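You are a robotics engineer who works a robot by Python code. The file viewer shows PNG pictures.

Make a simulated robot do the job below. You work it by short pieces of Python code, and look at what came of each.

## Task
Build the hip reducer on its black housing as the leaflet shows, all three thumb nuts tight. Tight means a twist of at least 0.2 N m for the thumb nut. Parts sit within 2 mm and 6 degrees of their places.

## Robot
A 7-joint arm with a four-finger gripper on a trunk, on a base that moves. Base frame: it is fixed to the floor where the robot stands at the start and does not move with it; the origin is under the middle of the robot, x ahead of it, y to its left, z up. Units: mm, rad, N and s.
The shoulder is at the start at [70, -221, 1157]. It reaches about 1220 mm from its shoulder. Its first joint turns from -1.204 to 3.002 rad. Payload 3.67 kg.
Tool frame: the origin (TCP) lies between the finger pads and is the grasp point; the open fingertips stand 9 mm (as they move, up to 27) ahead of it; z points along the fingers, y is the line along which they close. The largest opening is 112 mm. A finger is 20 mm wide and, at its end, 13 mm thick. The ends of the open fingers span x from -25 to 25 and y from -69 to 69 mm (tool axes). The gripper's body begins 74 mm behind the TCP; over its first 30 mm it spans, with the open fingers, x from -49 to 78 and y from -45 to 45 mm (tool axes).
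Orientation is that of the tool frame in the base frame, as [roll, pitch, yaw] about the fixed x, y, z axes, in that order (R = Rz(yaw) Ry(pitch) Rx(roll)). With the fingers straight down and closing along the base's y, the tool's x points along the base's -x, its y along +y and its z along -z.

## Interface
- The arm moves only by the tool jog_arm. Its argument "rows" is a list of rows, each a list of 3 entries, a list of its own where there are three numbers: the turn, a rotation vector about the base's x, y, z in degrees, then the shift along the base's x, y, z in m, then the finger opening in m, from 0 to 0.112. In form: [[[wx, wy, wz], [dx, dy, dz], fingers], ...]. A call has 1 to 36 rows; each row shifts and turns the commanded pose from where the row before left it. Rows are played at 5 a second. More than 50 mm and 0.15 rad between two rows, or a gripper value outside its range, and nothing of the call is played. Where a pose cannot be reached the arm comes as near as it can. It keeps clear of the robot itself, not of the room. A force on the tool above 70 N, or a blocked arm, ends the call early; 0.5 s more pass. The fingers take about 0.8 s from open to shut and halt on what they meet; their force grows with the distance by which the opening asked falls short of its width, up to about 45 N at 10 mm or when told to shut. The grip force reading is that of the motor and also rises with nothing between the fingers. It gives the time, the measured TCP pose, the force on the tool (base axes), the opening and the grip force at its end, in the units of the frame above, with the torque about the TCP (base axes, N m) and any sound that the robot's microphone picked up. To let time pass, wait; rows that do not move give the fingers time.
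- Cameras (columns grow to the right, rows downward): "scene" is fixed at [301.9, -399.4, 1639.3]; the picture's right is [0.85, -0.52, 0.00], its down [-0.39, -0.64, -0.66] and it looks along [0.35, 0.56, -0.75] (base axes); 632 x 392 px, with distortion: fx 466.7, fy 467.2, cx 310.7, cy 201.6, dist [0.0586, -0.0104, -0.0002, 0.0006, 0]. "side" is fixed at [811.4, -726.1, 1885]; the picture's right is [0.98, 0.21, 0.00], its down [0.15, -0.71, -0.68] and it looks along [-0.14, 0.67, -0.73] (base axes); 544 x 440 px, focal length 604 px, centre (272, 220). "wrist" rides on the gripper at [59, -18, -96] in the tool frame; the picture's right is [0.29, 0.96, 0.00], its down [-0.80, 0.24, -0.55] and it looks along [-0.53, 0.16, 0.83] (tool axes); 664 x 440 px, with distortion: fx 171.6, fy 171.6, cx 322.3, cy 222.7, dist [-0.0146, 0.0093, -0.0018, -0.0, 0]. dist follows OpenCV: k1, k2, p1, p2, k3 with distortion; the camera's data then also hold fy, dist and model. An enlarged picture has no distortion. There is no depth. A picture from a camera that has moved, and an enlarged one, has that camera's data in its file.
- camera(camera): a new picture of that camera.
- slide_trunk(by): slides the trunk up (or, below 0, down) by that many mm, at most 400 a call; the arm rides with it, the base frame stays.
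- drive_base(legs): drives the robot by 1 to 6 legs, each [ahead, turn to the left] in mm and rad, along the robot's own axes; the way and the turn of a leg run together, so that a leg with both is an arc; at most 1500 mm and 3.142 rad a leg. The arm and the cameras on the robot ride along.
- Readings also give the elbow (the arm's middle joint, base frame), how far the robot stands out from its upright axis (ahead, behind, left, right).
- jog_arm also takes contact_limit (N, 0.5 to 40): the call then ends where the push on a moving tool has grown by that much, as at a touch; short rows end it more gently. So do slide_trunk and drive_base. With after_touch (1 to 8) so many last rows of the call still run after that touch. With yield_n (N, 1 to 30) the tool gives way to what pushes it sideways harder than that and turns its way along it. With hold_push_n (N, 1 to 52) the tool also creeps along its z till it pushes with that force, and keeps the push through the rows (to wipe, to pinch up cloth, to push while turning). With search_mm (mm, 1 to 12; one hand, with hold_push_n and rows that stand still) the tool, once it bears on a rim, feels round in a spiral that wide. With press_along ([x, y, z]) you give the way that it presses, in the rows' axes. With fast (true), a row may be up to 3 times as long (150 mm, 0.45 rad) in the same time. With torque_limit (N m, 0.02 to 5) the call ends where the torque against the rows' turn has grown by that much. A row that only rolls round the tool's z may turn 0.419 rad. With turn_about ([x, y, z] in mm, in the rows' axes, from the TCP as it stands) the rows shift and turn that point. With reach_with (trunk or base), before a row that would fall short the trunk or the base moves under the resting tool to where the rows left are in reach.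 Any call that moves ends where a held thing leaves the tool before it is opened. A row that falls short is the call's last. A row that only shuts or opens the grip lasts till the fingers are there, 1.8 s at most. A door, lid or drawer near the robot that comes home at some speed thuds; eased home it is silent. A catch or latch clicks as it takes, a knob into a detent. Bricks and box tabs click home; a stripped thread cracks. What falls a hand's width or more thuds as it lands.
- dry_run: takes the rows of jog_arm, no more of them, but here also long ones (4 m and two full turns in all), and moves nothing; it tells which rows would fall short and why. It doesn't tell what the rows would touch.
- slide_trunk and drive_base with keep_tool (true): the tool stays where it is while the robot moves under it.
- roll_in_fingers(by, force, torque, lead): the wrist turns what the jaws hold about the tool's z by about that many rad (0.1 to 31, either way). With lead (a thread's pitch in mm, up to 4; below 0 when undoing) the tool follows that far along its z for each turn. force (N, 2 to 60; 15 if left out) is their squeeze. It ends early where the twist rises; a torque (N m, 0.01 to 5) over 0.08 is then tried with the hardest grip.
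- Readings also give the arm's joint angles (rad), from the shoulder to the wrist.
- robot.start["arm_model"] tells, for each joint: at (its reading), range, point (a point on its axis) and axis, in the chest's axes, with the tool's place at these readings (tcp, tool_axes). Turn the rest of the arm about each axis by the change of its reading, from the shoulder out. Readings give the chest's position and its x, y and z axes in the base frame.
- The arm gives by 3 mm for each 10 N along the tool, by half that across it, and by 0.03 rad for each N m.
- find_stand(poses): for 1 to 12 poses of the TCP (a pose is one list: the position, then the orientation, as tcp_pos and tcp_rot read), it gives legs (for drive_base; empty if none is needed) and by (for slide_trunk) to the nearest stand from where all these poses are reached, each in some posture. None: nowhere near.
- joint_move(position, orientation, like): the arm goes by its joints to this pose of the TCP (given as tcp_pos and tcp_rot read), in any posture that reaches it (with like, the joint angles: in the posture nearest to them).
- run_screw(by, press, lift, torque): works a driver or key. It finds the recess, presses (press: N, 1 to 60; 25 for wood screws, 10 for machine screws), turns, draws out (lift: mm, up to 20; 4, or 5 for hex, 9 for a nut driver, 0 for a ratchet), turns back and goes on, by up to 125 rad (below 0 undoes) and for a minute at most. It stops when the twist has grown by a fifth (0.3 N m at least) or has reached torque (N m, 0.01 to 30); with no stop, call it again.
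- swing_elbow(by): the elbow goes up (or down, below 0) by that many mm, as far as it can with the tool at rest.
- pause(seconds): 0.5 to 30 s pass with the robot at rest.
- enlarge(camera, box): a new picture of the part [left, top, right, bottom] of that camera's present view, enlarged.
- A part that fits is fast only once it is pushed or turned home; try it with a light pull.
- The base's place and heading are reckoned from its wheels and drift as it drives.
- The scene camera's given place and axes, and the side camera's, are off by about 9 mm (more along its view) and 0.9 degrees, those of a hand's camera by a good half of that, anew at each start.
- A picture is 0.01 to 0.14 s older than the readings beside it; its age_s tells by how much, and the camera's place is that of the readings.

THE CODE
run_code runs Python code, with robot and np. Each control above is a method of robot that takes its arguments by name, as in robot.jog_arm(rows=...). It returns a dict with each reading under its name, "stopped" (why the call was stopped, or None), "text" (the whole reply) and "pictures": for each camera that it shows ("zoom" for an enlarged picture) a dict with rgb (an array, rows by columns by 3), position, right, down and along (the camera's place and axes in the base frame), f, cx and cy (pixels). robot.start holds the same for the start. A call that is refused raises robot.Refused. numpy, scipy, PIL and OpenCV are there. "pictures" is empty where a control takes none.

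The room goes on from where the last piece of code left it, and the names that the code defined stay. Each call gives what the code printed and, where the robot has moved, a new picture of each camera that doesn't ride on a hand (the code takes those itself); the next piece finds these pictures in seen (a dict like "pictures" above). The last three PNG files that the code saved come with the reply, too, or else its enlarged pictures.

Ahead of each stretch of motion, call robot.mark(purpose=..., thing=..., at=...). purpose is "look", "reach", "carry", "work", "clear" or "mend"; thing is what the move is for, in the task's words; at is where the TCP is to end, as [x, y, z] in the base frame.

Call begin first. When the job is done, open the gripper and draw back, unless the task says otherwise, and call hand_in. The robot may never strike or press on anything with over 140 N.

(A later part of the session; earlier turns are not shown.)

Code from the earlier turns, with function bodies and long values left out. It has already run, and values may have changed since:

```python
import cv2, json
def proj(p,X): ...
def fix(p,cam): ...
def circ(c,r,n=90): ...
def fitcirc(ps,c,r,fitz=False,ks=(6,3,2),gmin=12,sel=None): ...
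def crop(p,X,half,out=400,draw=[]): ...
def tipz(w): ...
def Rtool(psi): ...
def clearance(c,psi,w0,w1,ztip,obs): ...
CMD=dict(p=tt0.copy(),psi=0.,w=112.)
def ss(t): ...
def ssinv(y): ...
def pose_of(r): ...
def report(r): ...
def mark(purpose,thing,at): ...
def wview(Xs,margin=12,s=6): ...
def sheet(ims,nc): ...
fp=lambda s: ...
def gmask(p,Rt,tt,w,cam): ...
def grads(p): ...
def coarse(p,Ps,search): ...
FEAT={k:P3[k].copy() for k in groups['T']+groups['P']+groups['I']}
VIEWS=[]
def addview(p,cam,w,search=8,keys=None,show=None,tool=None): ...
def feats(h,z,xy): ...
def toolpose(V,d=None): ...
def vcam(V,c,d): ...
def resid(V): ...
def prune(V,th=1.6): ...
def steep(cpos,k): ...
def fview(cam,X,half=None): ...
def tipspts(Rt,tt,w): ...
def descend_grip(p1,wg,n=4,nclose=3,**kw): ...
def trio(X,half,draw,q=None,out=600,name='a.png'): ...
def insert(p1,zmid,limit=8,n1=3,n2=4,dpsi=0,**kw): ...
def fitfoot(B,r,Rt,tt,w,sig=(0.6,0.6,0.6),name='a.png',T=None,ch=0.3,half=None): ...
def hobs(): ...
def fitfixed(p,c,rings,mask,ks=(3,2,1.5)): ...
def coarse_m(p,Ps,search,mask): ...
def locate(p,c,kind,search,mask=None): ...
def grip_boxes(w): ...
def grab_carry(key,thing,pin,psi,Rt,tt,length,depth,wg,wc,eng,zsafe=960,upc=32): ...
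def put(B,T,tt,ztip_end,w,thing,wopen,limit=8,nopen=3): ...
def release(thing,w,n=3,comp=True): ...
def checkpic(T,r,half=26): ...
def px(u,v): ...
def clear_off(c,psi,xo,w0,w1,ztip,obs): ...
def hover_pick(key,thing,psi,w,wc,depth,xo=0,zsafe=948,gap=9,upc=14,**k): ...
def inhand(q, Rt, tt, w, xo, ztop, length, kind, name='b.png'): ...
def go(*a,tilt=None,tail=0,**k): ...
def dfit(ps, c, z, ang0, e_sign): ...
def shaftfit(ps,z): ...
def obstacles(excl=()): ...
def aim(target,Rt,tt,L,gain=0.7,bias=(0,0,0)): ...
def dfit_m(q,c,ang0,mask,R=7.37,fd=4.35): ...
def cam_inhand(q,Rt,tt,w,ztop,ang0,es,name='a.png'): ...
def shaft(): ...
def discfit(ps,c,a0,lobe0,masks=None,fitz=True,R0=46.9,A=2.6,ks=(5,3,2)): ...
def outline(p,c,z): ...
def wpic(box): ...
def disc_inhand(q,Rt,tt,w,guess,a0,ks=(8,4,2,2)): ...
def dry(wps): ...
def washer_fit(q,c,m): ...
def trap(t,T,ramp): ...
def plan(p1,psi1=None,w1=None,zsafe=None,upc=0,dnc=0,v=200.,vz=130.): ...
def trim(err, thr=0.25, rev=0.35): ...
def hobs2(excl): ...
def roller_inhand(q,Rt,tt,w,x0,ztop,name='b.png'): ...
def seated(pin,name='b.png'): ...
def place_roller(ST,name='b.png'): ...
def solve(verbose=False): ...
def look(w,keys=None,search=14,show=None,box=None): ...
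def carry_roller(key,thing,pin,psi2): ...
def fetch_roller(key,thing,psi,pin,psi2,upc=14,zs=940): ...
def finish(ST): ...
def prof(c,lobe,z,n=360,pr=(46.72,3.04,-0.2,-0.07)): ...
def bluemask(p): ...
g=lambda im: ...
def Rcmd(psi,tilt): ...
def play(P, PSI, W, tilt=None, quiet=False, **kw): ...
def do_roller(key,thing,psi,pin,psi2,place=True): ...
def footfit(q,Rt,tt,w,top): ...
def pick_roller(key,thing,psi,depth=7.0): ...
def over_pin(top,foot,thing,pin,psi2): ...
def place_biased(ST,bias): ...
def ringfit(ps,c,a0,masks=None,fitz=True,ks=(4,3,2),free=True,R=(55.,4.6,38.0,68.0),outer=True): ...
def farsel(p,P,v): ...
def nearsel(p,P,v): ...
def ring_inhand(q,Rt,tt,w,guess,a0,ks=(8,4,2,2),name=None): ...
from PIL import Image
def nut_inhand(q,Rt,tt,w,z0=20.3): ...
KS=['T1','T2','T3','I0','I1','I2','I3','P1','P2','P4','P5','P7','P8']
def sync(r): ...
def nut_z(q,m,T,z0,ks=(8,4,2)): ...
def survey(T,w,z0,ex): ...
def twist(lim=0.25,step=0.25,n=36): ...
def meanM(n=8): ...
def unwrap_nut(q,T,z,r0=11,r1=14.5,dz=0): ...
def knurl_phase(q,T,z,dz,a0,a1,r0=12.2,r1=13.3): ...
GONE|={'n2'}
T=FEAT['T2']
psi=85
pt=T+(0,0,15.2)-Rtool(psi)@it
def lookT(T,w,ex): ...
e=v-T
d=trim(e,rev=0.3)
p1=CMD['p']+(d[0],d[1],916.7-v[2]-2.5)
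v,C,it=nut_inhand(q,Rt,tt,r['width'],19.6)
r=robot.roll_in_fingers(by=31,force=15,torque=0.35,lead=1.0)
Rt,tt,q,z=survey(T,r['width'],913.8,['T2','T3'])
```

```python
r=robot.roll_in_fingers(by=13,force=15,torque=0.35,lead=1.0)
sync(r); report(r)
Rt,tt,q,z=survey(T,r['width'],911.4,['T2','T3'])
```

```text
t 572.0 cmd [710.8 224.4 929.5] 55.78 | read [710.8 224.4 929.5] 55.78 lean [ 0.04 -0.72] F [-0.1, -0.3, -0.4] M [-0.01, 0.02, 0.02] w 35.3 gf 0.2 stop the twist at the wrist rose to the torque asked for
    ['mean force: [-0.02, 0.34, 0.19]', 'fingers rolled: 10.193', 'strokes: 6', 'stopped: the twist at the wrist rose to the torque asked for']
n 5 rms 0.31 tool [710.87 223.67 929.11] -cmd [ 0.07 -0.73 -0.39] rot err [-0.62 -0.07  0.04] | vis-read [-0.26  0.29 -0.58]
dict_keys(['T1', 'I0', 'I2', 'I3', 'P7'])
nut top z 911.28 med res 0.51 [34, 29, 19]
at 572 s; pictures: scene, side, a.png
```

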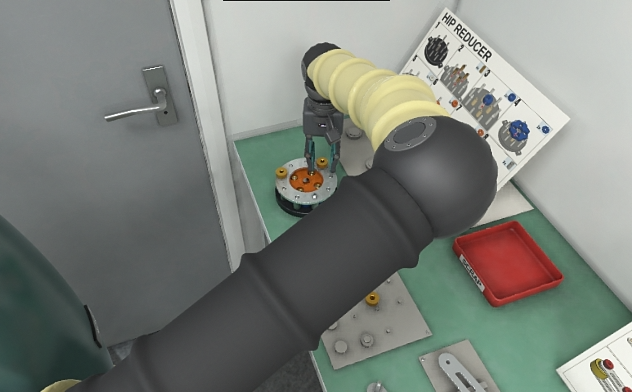

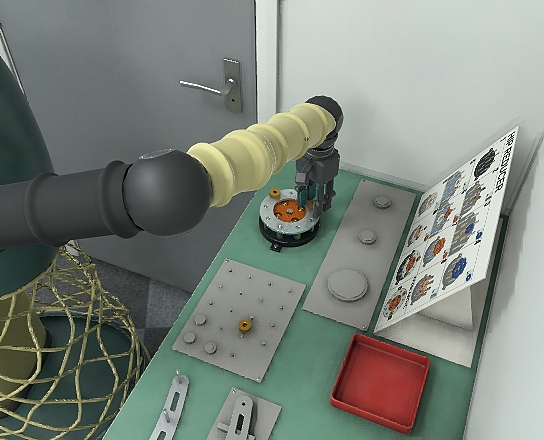

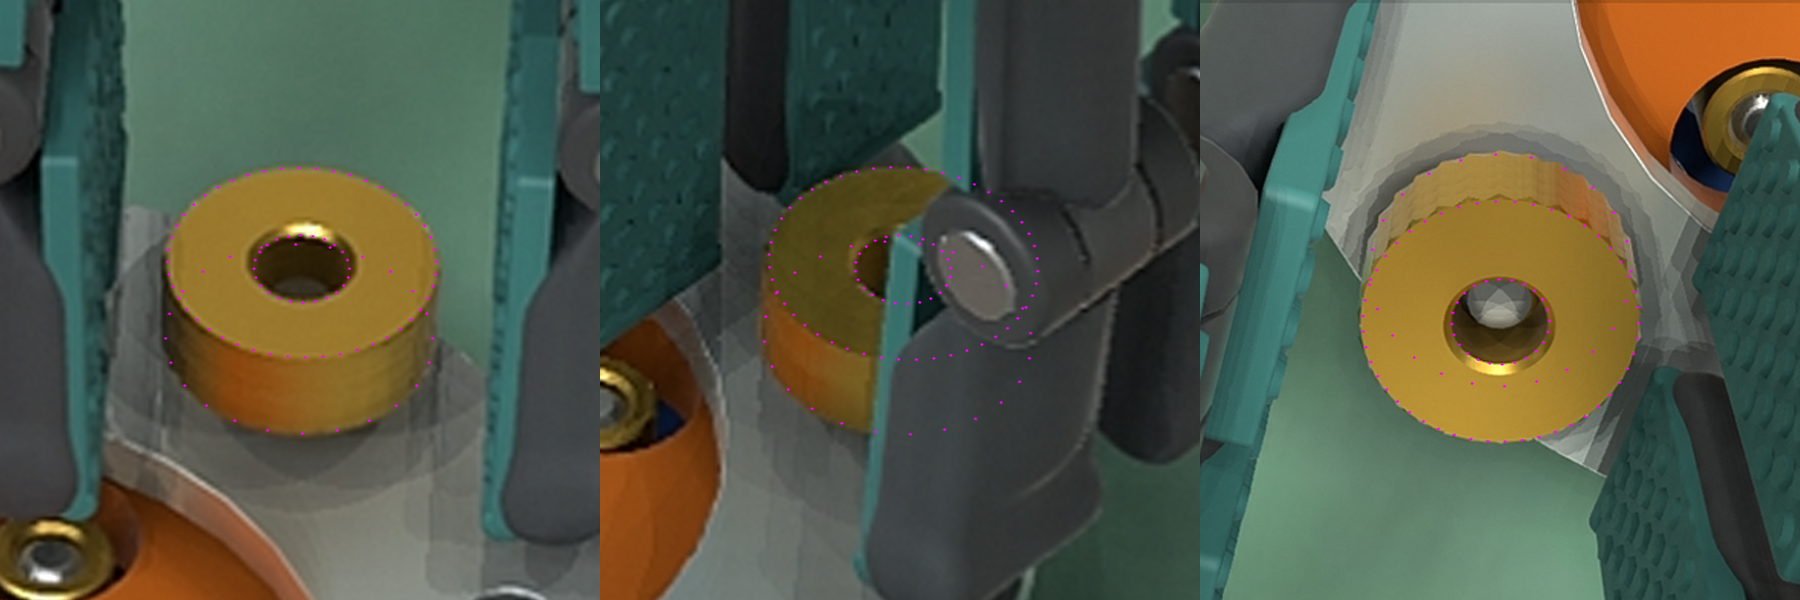

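```python
CMD['tilt']=np.array([-0.6,-0.1]); CMD['psi']+=0.4; CMD['p']=tt.copy()
mark('clear','thumb nut',CMD['p']+(0,0,17))
p=CMD['p'].copy()
r=play([p+(0,0,3),p+(0,0,10),p+(0,0,17)],[CMD['psi']]*3,[35.3]*3)
Rt,tt,q=hover_pick('n3','thumb nut',89,35.3,23,6.7,zsafe=950,gap=8,upc=0,tail=2)
ps=trio(FEAT['n3']-(0,0,4),36,[circ(FEAT['n3'],12.5,36),circ(FEAT['n3']-(0,0,10),12.5,36),circ(FEAT['n3']-(0,0,0.9),4.45,18)],q)
```

```text
t 573.0 cmd [710.87 223.67 946.11] 56.18 | read [712.2 222.9 945.4] 55.78 lean [-0.04  0.1 ] F [-1.6, 0.1, 0.0] M [-0.01, 0.01, -0.01] w 35.3 gf 0.0 stop None
    ["joints allow a turn about the tool's z of: [3.142, -3.316]"]
t 576.5 cmd [627.42 -93.62 902.94] 89.0 | read [627.7 -92.4 902.2] 88.61 lean [ 0.15 -0.06] F [-0.1, -0.9, 0.1] M [0.01, -0.01, -0.02] w 35.3 gf 0.1 stop None
    ["joints allow a turn about the tool's z of: [4.538, -2.793]"]
n 1 rms 0.07 tool [626.92 -93.37 902.18] -cmd [-0.5   0.25 -0.76] rot err [ 0.02 -0.22 -0.38] | vis-read [-0.96 -0.21  0.03]
tip-b [-0.39  0.26  7.24]
at 577 s; pictures: scene, side, a.png
```

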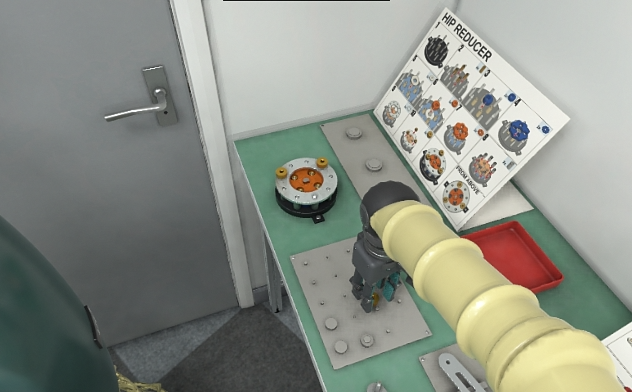

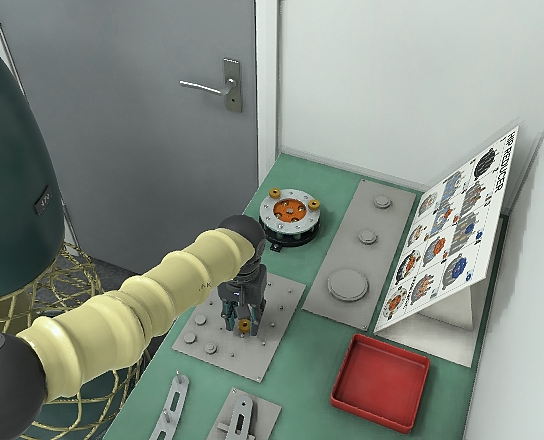

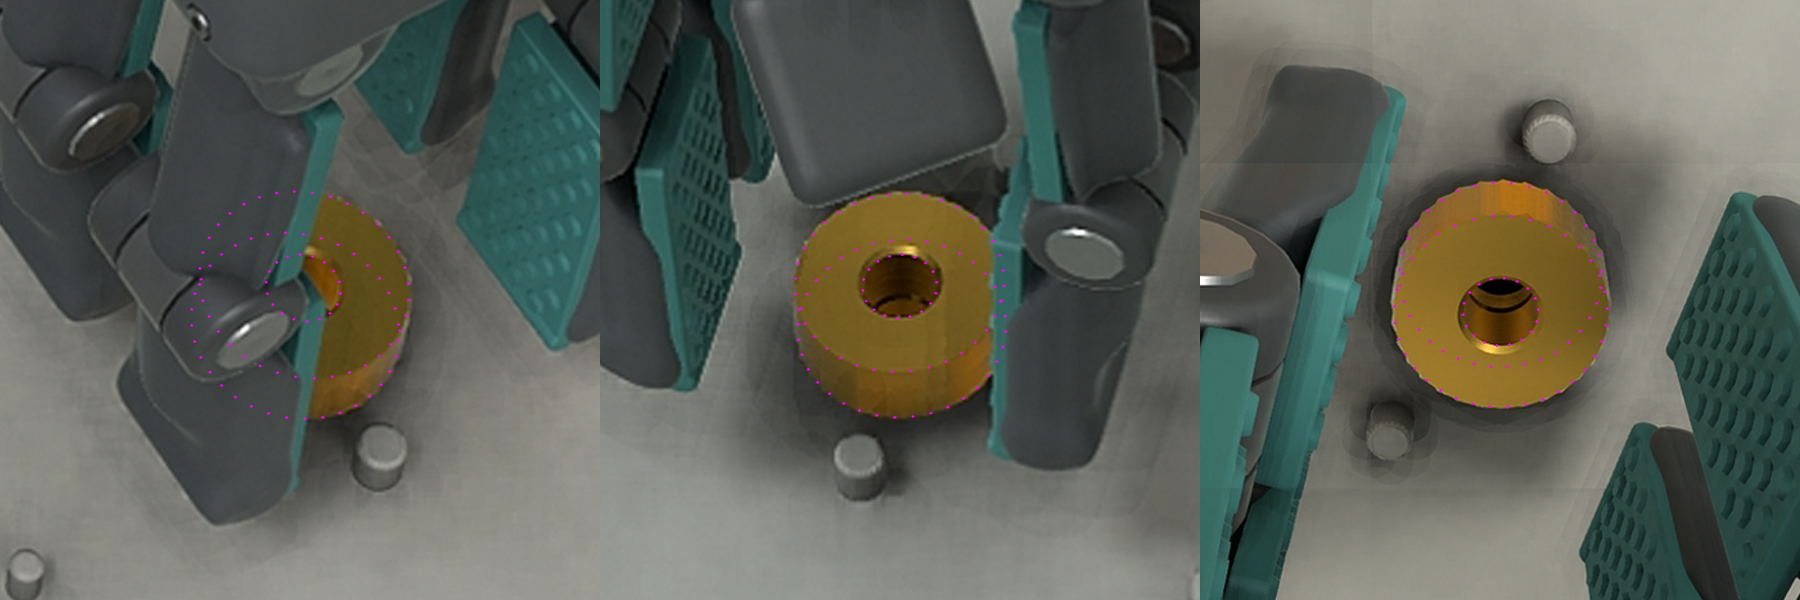

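```python
e=tt+Rt@np.array([0,0,tipz(23)])-FEAT['n3']; d=trim(e)
p1=CMD['p']+(d[0],d[1],-(e[2]+6.1))
r=descend_grip(p1,12,n=4,nclose=3)
Rt,tt,q=look(r['width'],keys=['T1'],box=(250,150,420,260))
v,C,it=nut_inhand(q,Rt,tt,r['width'])
trio(FEAT['n3']-(0,0,4),28,C,q);
```

```text
t 578.9 cmd [627.52 -93.69 889.6 ] 89.0 | read [628.4 -93.6 889.6] 88.73 lean [0.09 0.06] F [0.1, 0.3, 1.0] M [0.01, 0.02, -0.04] w 24.2 gf 42.8 stop None
    ['mean force: [-0.11, 0.1, 0.21]', "joints allow a turn about the tool's z of: [4.538, -2.793]"]
n 0 rms 0 tool [628.21 -93.03 889.41] -cmd [ 0.69  0.66 -0.19] rot err [ 0.15 -0.1  -0.34] | vis-read [ 0.19 -0.57  0.19]
nut [628.65 -94.2  869.4 ] in tool [ 1.21 -0.43 20.01] [21, 57, 18]
at 579 s; pictures: scene, side, a.png
```

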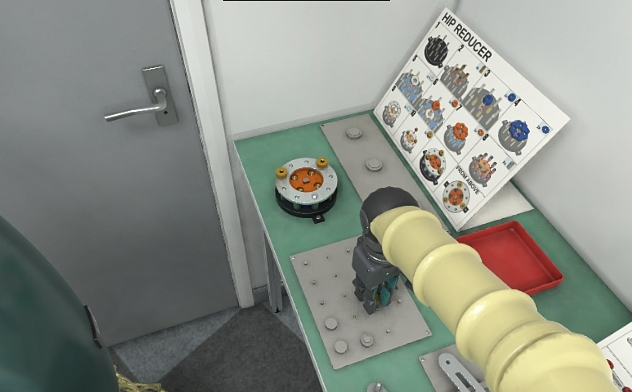

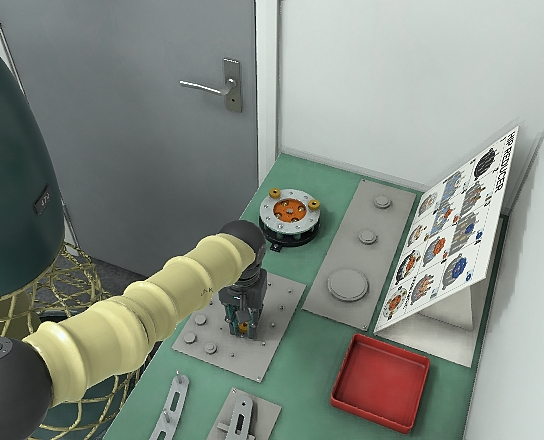

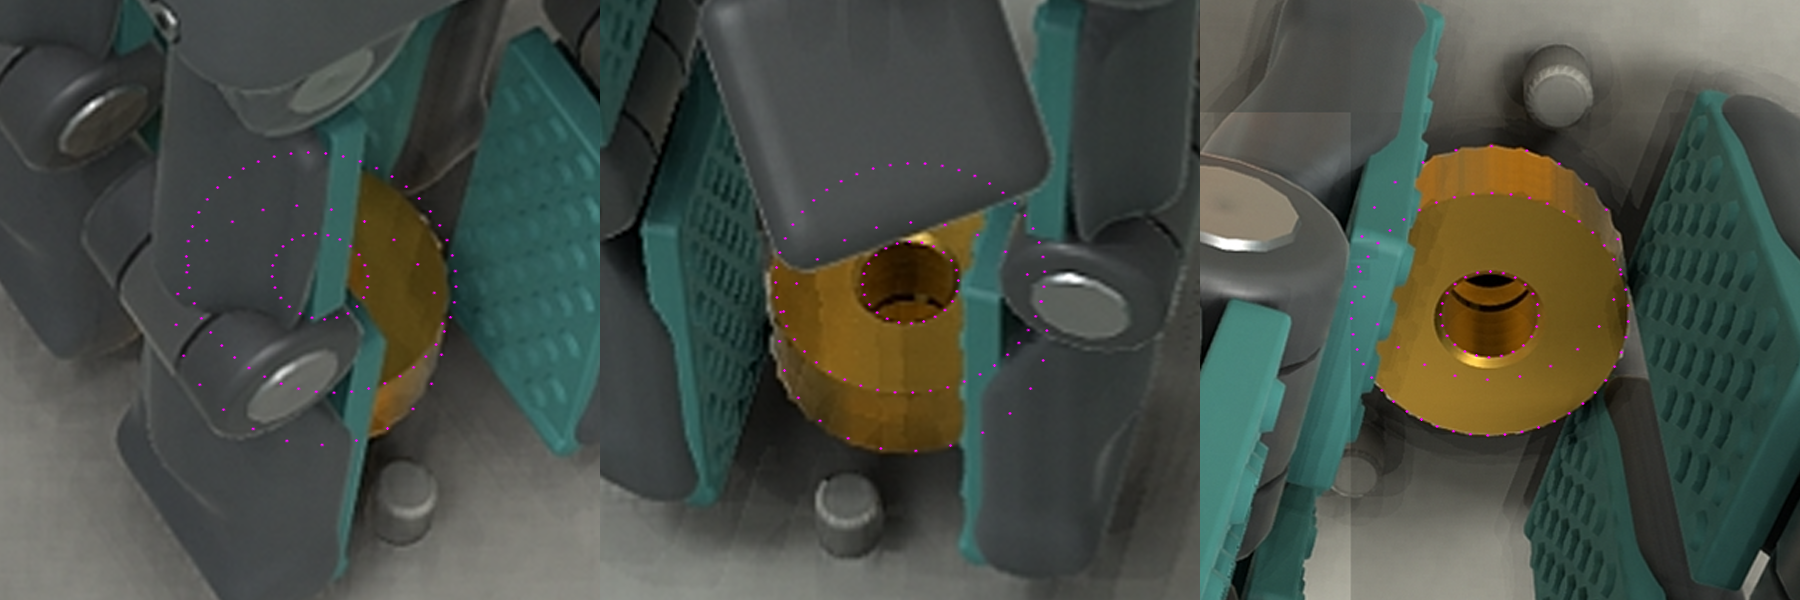

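```python
GONE|={'n3'}
T=FEAT['T1']; it=np.array([0.7,-0.3,20.6]); psi=89
pt=T+(0,0,15.2)-Rtool(psi)@it
mark('carry','thumb nut',pt-(0,0,5))
r=go(pt+(0,0,4),psi,12,zsafe=956,upc=14,dnc=6,v=170,vz=100,tail=2)
Rt,tt,q=lookT(T,r['width'],['T1','T2','T3'])
v,C,it=nut_inhand(q,Rt,tt,r['width'],20.6); print('err',v-T)
trio(T+(0,0,8),28,C+[circ(T,3,16)],q);
Image.fromarray(q['rgb']).resize((q['rgb'].shape[1]//2,q['rgb'].shape[0]//2)).save('b.png')
```

```text
t 582.6 cmd [648.55 152.07 946.04] 89.0 | read [649.  151.5 947.9] 88.73 lean [0.09 0.06] F [-1.0, -0.4, -0.1] M [0.0, 0.03, 0.02] w 24.2 gf 43.0 stop None
    ["joints allow a turn about the tool's z of: [3.665, -2.967]"]
n 2 rms 0.19 tool [648.91 151.61 946.71] -cmd [ 0.36 -0.46  0.66] rot err [-0.02 -0.13 -0.35] | vis-read [-0.28  0.64  0.17]
dict_keys(['I2', 'I3'])
nut [649.33 150.68 926.16] in tool [ 0.91 -0.4  20.54] [21, 63, 15]
err [ 0.49 -0.68 19.92]
at 583 s; pictures: scene, side, a.png, b.png
```

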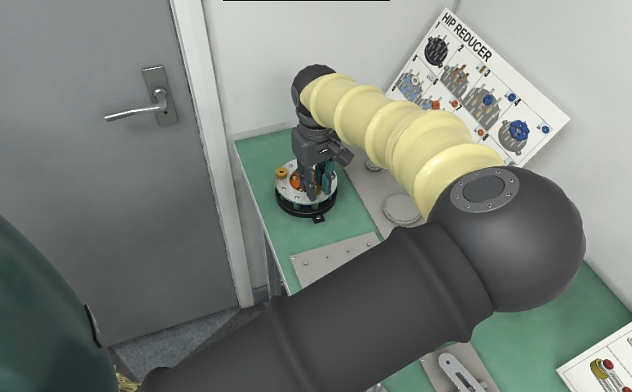

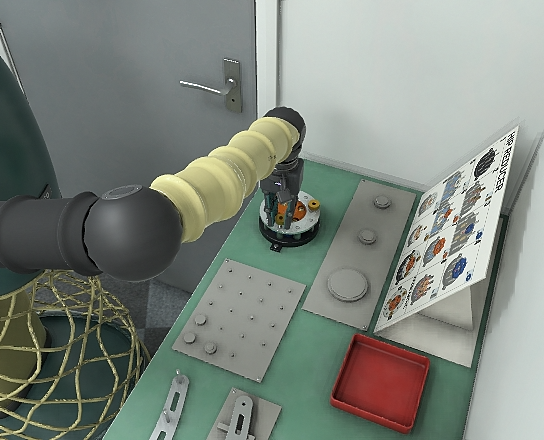

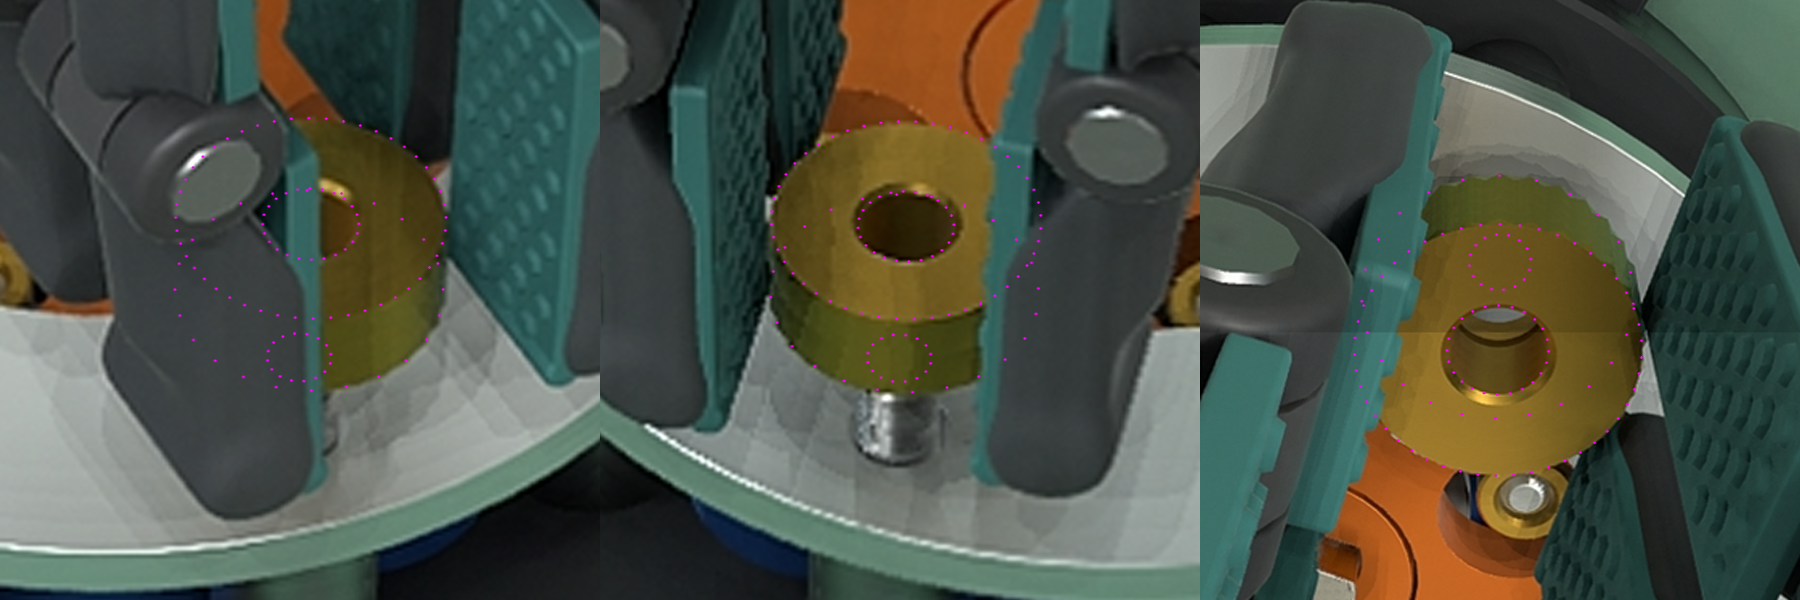

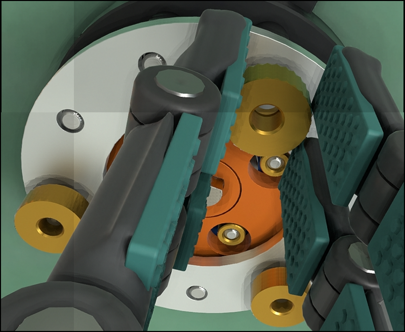

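```python
e=v-T-(0.12,-0.36,0); d=trim(e,rev=0.25); print(d)
p1=CMD['p']+(d[0],d[1],916.7-v[2]-2.5)
r=insert(p1,CMD['p'][2]-3,limit=7,n1=2,n2=6)
Rt,tt,q=lookT(T,r['width'],['T1','T2','T3'])
v,C,it=nut_inhand(q,Rt,tt,r['width'],20.6); print('err',v-T)
trio(T+(0,0,4),28,C+[circ(T,3,16)],q);
```

```text
[-0.18  0.16]
t 584.8 cmd [648.37 152.23 934.08] 89.0 | read [649.3 152.1 938.1] 88.61 lean [ 0.14 -0.18] F [0.4, -4.7, 1.2] M [-0.12, 0.02, 0.03] w 24.2 gf 42.7 stop stopped in row 8: the force on the tool changed by as much as was asked; the commanded pose now lies on the row's line, as far along as the tool got
    ["joints allow a turn about the tool's z of: [3.665, -2.967]", "stopped in row 8: the force on the tool changed by as much as was asked; the commanded pose now lies on the row's line, as far along as the tool got"]
n 1 rms 0.09 tool [648.74 151.76 938.21] -cmd [ 0.38 -0.47  4.13] rot err [-0.22 -0.15 -0.27] | vis-read [-0.82 -0.17 -0.02]
dict_keys(['I2'])
nut [649.15 150.7  917.62] in tool [ 0.97 -0.37 20.6 ] [21, 60, 17]
err [ 0.31 -0.66 11.37]
at 585 s; pictures: scene, side, a.png
```

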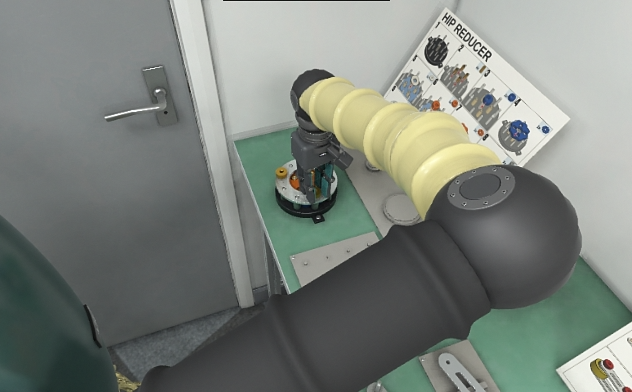

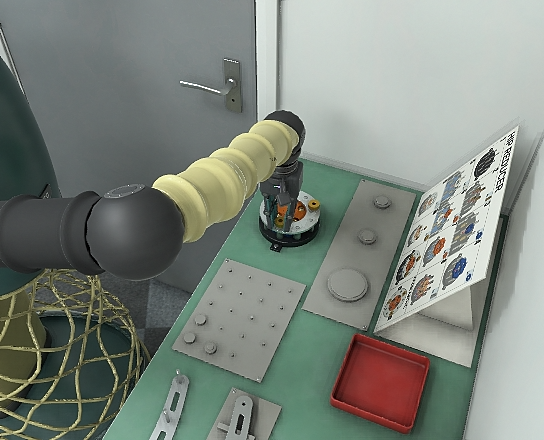

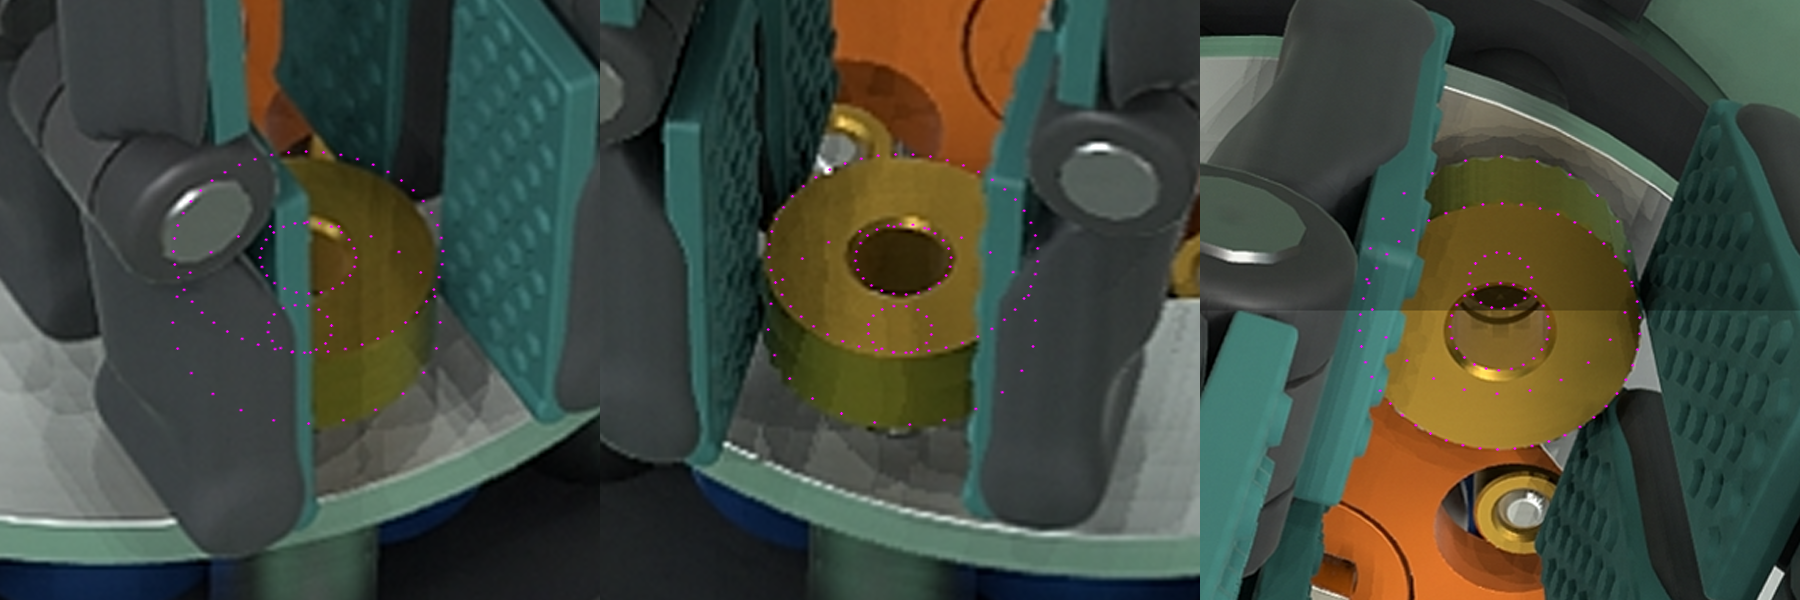

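```python
mark('work','thumb nut',(648.8,151.4,930))
CMD['p']=np.array([648.37,152.23,937.5])
r=play([CMD['p']+(0.15,-0.75,0)],[89],[12])
r=robot.roll_in_fingers(by=31,force=15,torque=0.35,lead=1.1)
sync(r); report(r)
Rt,tt,q,z=survey(T,r['width'],913.2,['T1','T2','T3'])
```

```text
t 585.1 cmd [648.52 151.48 937.5 ] 89.0 | read [649.3 152.1 938.1] 88.73 lean [ 0.15 -0.06] F [0.2, 0.7, 0.9] M [-0.09, -0.01, 0.0] w 24.2 gf 43.1 stop None
    ["joints allow a turn about the tool's z of: [3.665, -2.967]"]
t 662.7 cmd [648.9 151.1 930.8] 105.4 | read [648.9 151.1 930.8] 105.4 lean [ 0.35 -0.08] F [-0.3, -0.3, 0.1] M [0.01, 0.02, 0.01] w 35.9 gf 0.2 stop None
    ['mean force: [-0.14, -0.12, 0.04]', 'fingers rolled: 18.553', 'strokes: 7']
n 3 rms 0.51 tool [648.78 151.02 930.75] -cmd [-0.12 -0.08 -0.05] rot err [-0.07 -0.34 -0.05] | vis-read [-0.46  0.44  0.22]
dict_keys(['I3', 'P2', 'P7'])
nut top z 912.5 med res 0.54 [34, 29, 15]
at 663 s; pictures: scene, side, a.png
```

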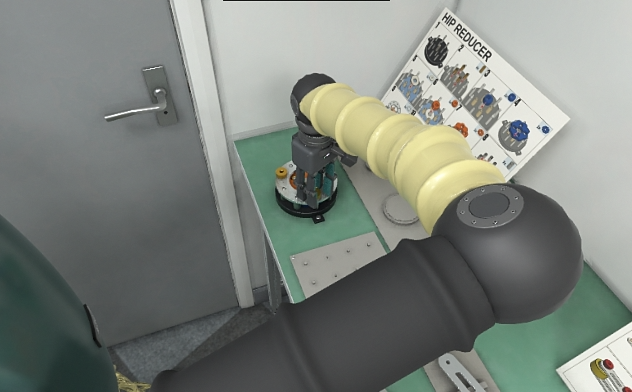

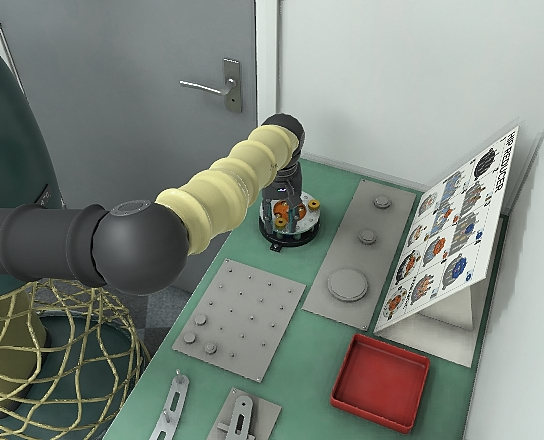

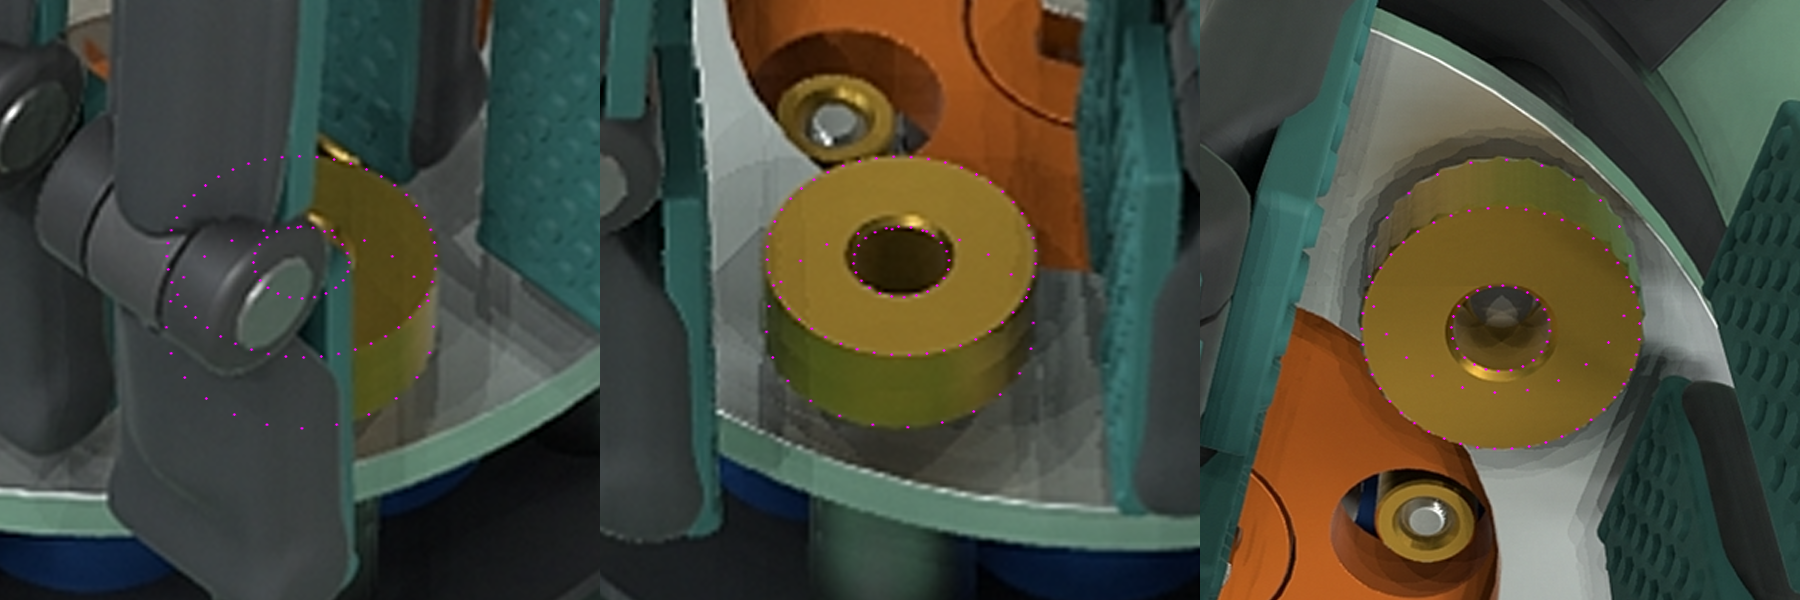

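```python
r=robot.roll_in_fingers(by=9.5,force=15,torque=0.35,lead=1.0)
sync(r); report(r)
Rt,tt,q,z=survey(T,r['width'],911.3,['T1','T2','T3'])
```

```text
t 698.9 cmd [648.4 151.  929. ] 127.52 | read [648.4 151.  929. ] 127.52 lean [ 0.45 -0.16] F [1.2, -0.5, -0.3] M [-0.03, 0.02, -0.01] w 35.1 gf 0.1 stop the twist at the wrist rose to the torque asked for
    ['mean force: [-0.09, 0.06, 0.23]', 'fingers rolled: 6.632', 'strokes: 5', 'stopped: the twist at the wrist rose to the torque asked for']
n 4 rms 0.06 tool [648.97 150.95 928.24] -cmd [ 0.57 -0.05 -0.76] rot err [-0.1  -0.44 -0.03] | vis-read [-0.34 -0.08  0.4 ]
dict_keys(['P2', 'P4', 'P7', 'P8'])
nut top z 911.07 med res 0.47 [32, 27, 17]
at 699 s; pictures: scene, side, a.png
```

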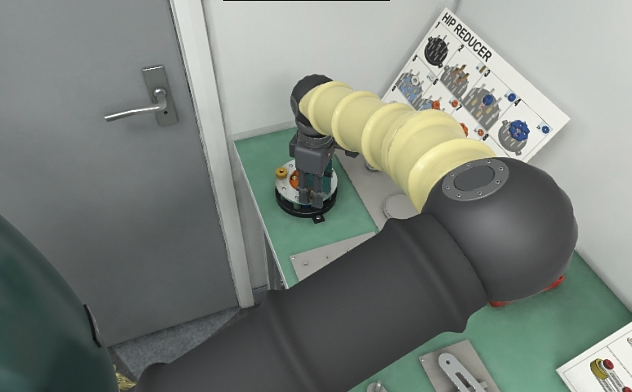

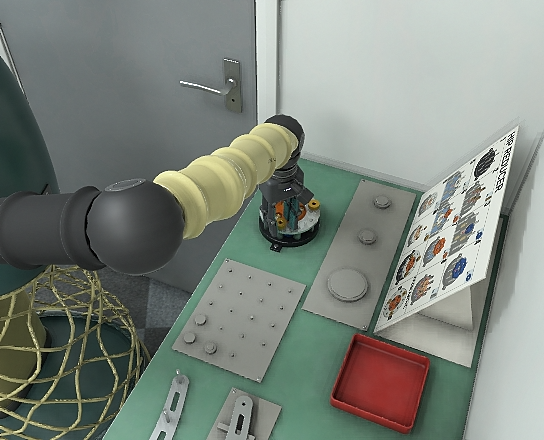

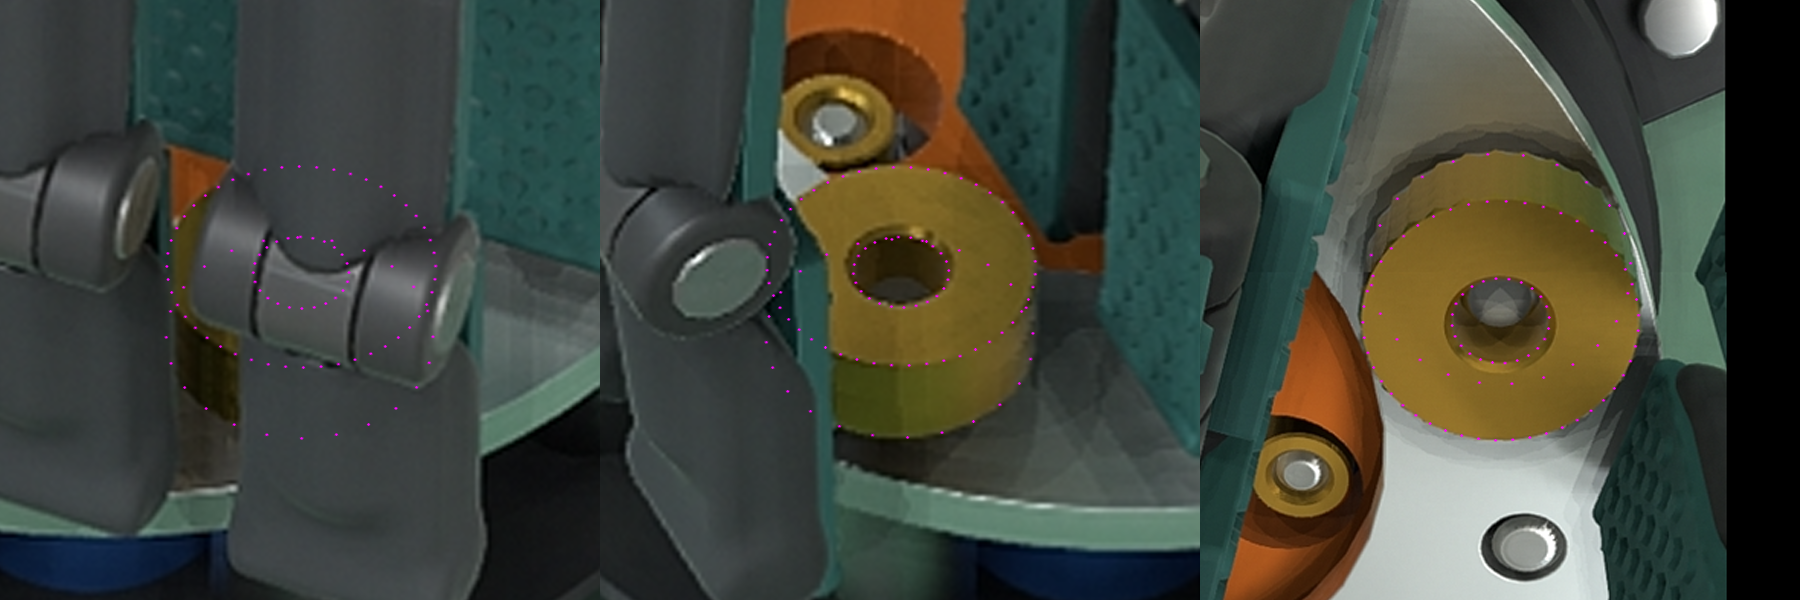

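```python
qa,za=q,z
mark('work','thumb nut',CMD['p'])
p=CMD['p'].copy(); s0=CMD['psi']
r=play([p]*11,[s0]*5+[s0-8*i/6 for i in range(1,7)],[27,19,12]+[12]*8)
m5=meanM(10)
Rt,tt,qb,zb=survey(T,r['width'],911.2,['T1','T2','T3'])
a=s0+180
for nm,(dz,a0,a1) in dict(bottom=(-10,a-22,a+26),far=(0,a-225,a-150)).items():
    print(nm,knurl_phase(qa,T,za,dz,a0,a1),knurl_phase(qb,T,zb,dz,a0,a1))
rows=[unwrap_nut(qa,T,za,dz=-10),unwrap_nut(qb,T,zb,dz=-10)]
Image.fromarray(np.vstack([cv2.resize(g(x[:,1000:1440]),(1320,210)) for x in rows])).save('b.png')
```

```text
t 701.8 cmd [648.4 151.  929. ] 119.52 | read [648.2 151.1 928.9] 120.64 lean [0.36 0.02] F [2.8, 2.3, -0.4] M [0.03, -0.01, 0.66] w 24.2 gf 41.6 stop None
    ["joints allow a turn about the tool's z of: [4.014, -2.269]"]
Mz [ 0.24  0.27  0.4   0.4   0.13 -0.03  0.13  0.36  0.26  0.02] mean [ 0.06 -0.01  0.22] F [1.9 3.2 0.7] psi 119.67 j7 -0.658
n 3 rms 0.06 tool [648.72 150.95 928.15] -cmd [ 0.32 -0.05 -0.85] rot err [ 0.1  -0.41  0.12] | vis-read [-0.66 -0.03 -0.32]
dict_keys(['P1', 'P2', 'P7'])
nut top z 911.15 med res 0.32 [16, 22, 12]
bottom (np.float64(2.7), np.float64(3.67)) (np.float64(-2.71), np.float64(3.68))
far (np.float64(3.47), np.float64(0.69)) (np.float64(-2.11), np.float64(0.43))
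at 707 s; pictures: scene, side, a.png, b.png
```

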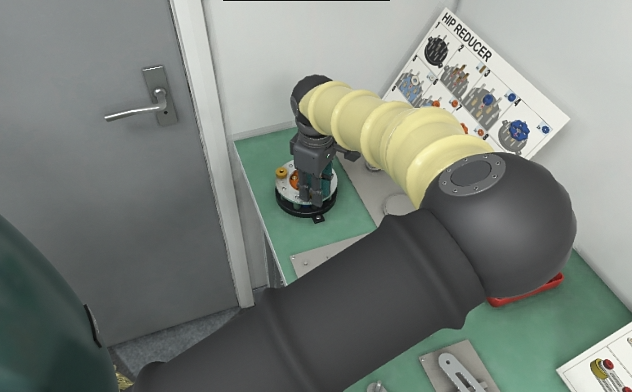

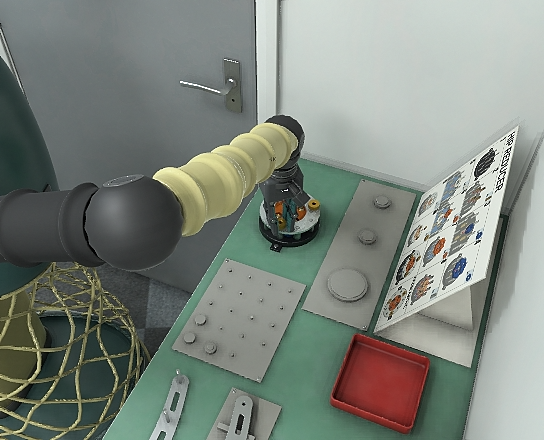

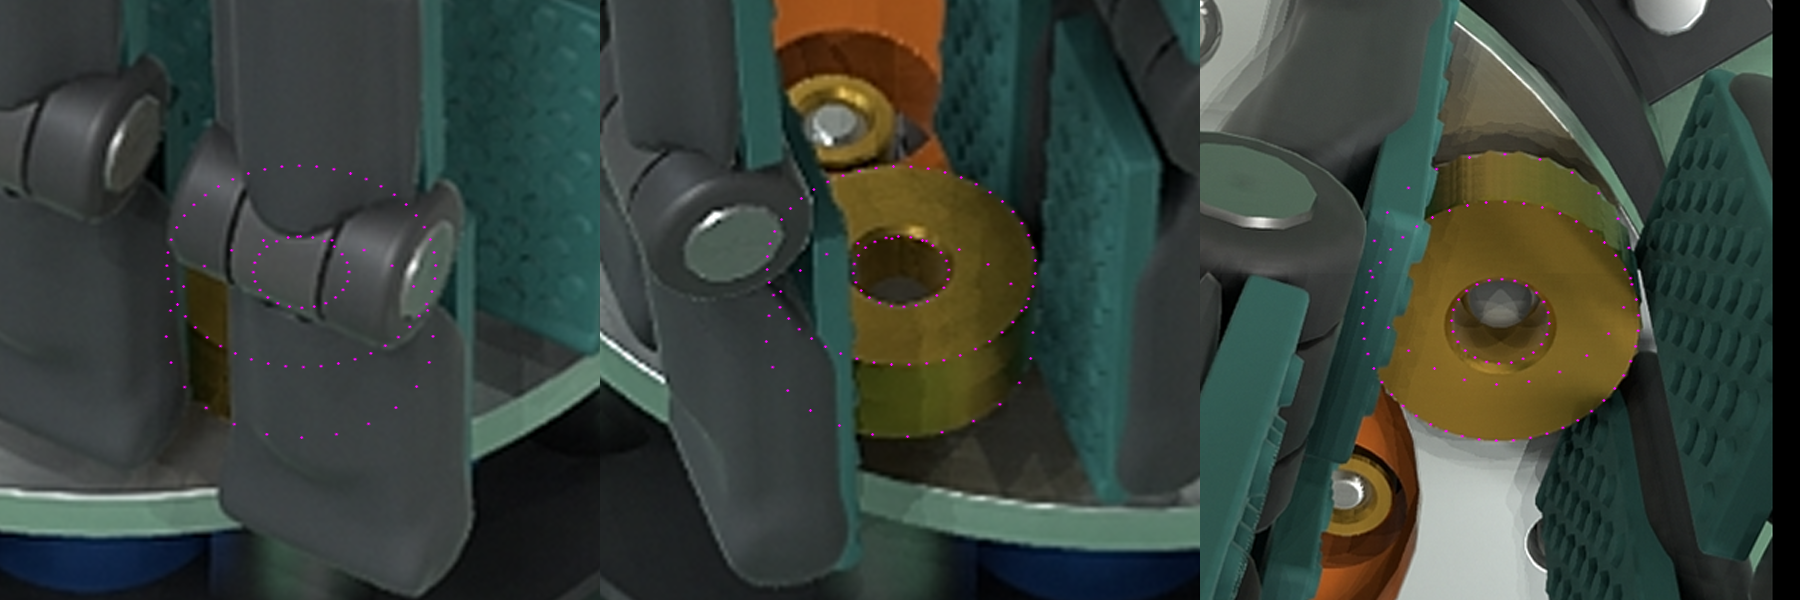

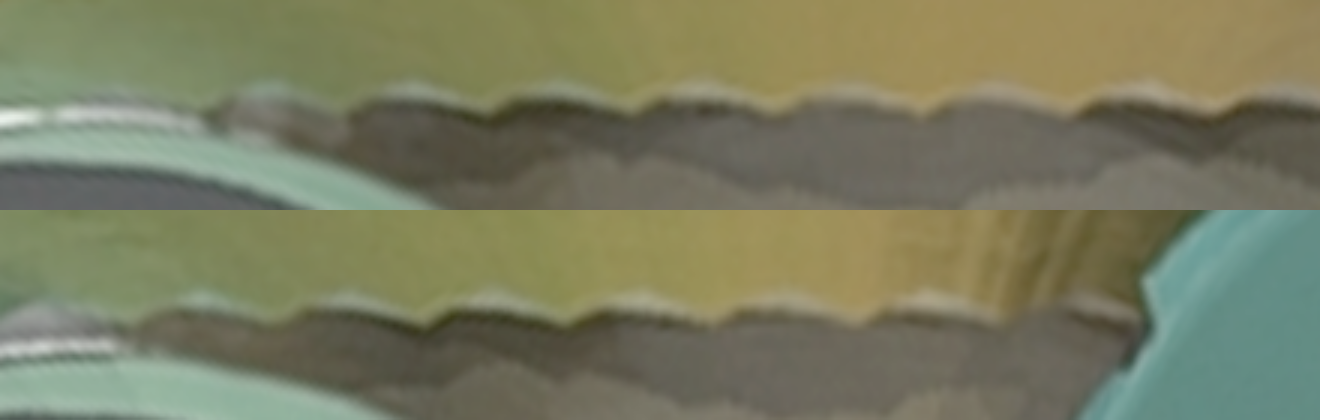

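```python
T=FEAT['T2']
CMD['p']=np.array([648.8,151.1,928.6]); CMD['tilt']=np.array([0.05,-0.3]); CMD['psi']=120.0
p=CMD['p'].copy()
mark('clear','thumb nut',p+(0,0,9))
r=play([p,p,p+(0,0,2),p+(0,0,9)],[120]*4,[26,35,36,36])
mark('reach','thumb nut',(T[0],T[1],928.8))
r=go((T[0],T[1],944.5),120,36,zsafe=949,upc=7,dnc=3,v=140,vz=80,tail=1)
Rt,tt,qa,za=survey(T,r['width'],911.3,['T1','T2','T3'])
print(tt+Rt@np.array([0,0,36])-T)
```

```text
t 708.1 cmd [648.8 151.1 937.6] 120.0 | read [649.8 150.7 937.5] 119.44 lean [ 0.53 -0.16] F [0.2, 0.4, -0.1] M [0.02, -0.03, 0.02] w 35.1 gf 0.1 stop None
    ["joints allow a turn about the tool's z of: [4.014, -2.269]"]
t 711.3 cmd [710.84 223.69 944.5 ] 120.0 | read [710.5 222.2 944.3] 119.44 lean [ 0.43 -0.22] F [-0.3, 0.0, -0.4] M [-0.03, 0.01, 0.0] w 35.1 gf 0.0 stop None
    ["joints allow a turn about the tool's z of: [3.84, -2.269]"]
n 5 rms 0.54 tool [710.98 222.74 944.72] -cmd [ 0.13 -0.95  0.22] rot err [-0.24 -0.19 -0.43] | vis-read [-0.13  0.33 -0.17]
dict_keys(['I0', 'I1', 'P1', 'P4', 'P8'])
nut top z 911.06 med res 0.46 [33, 29, 16]
[ 0.25 -1.1   2.48]
at 711 s; pictures: scene, side, a.png
```

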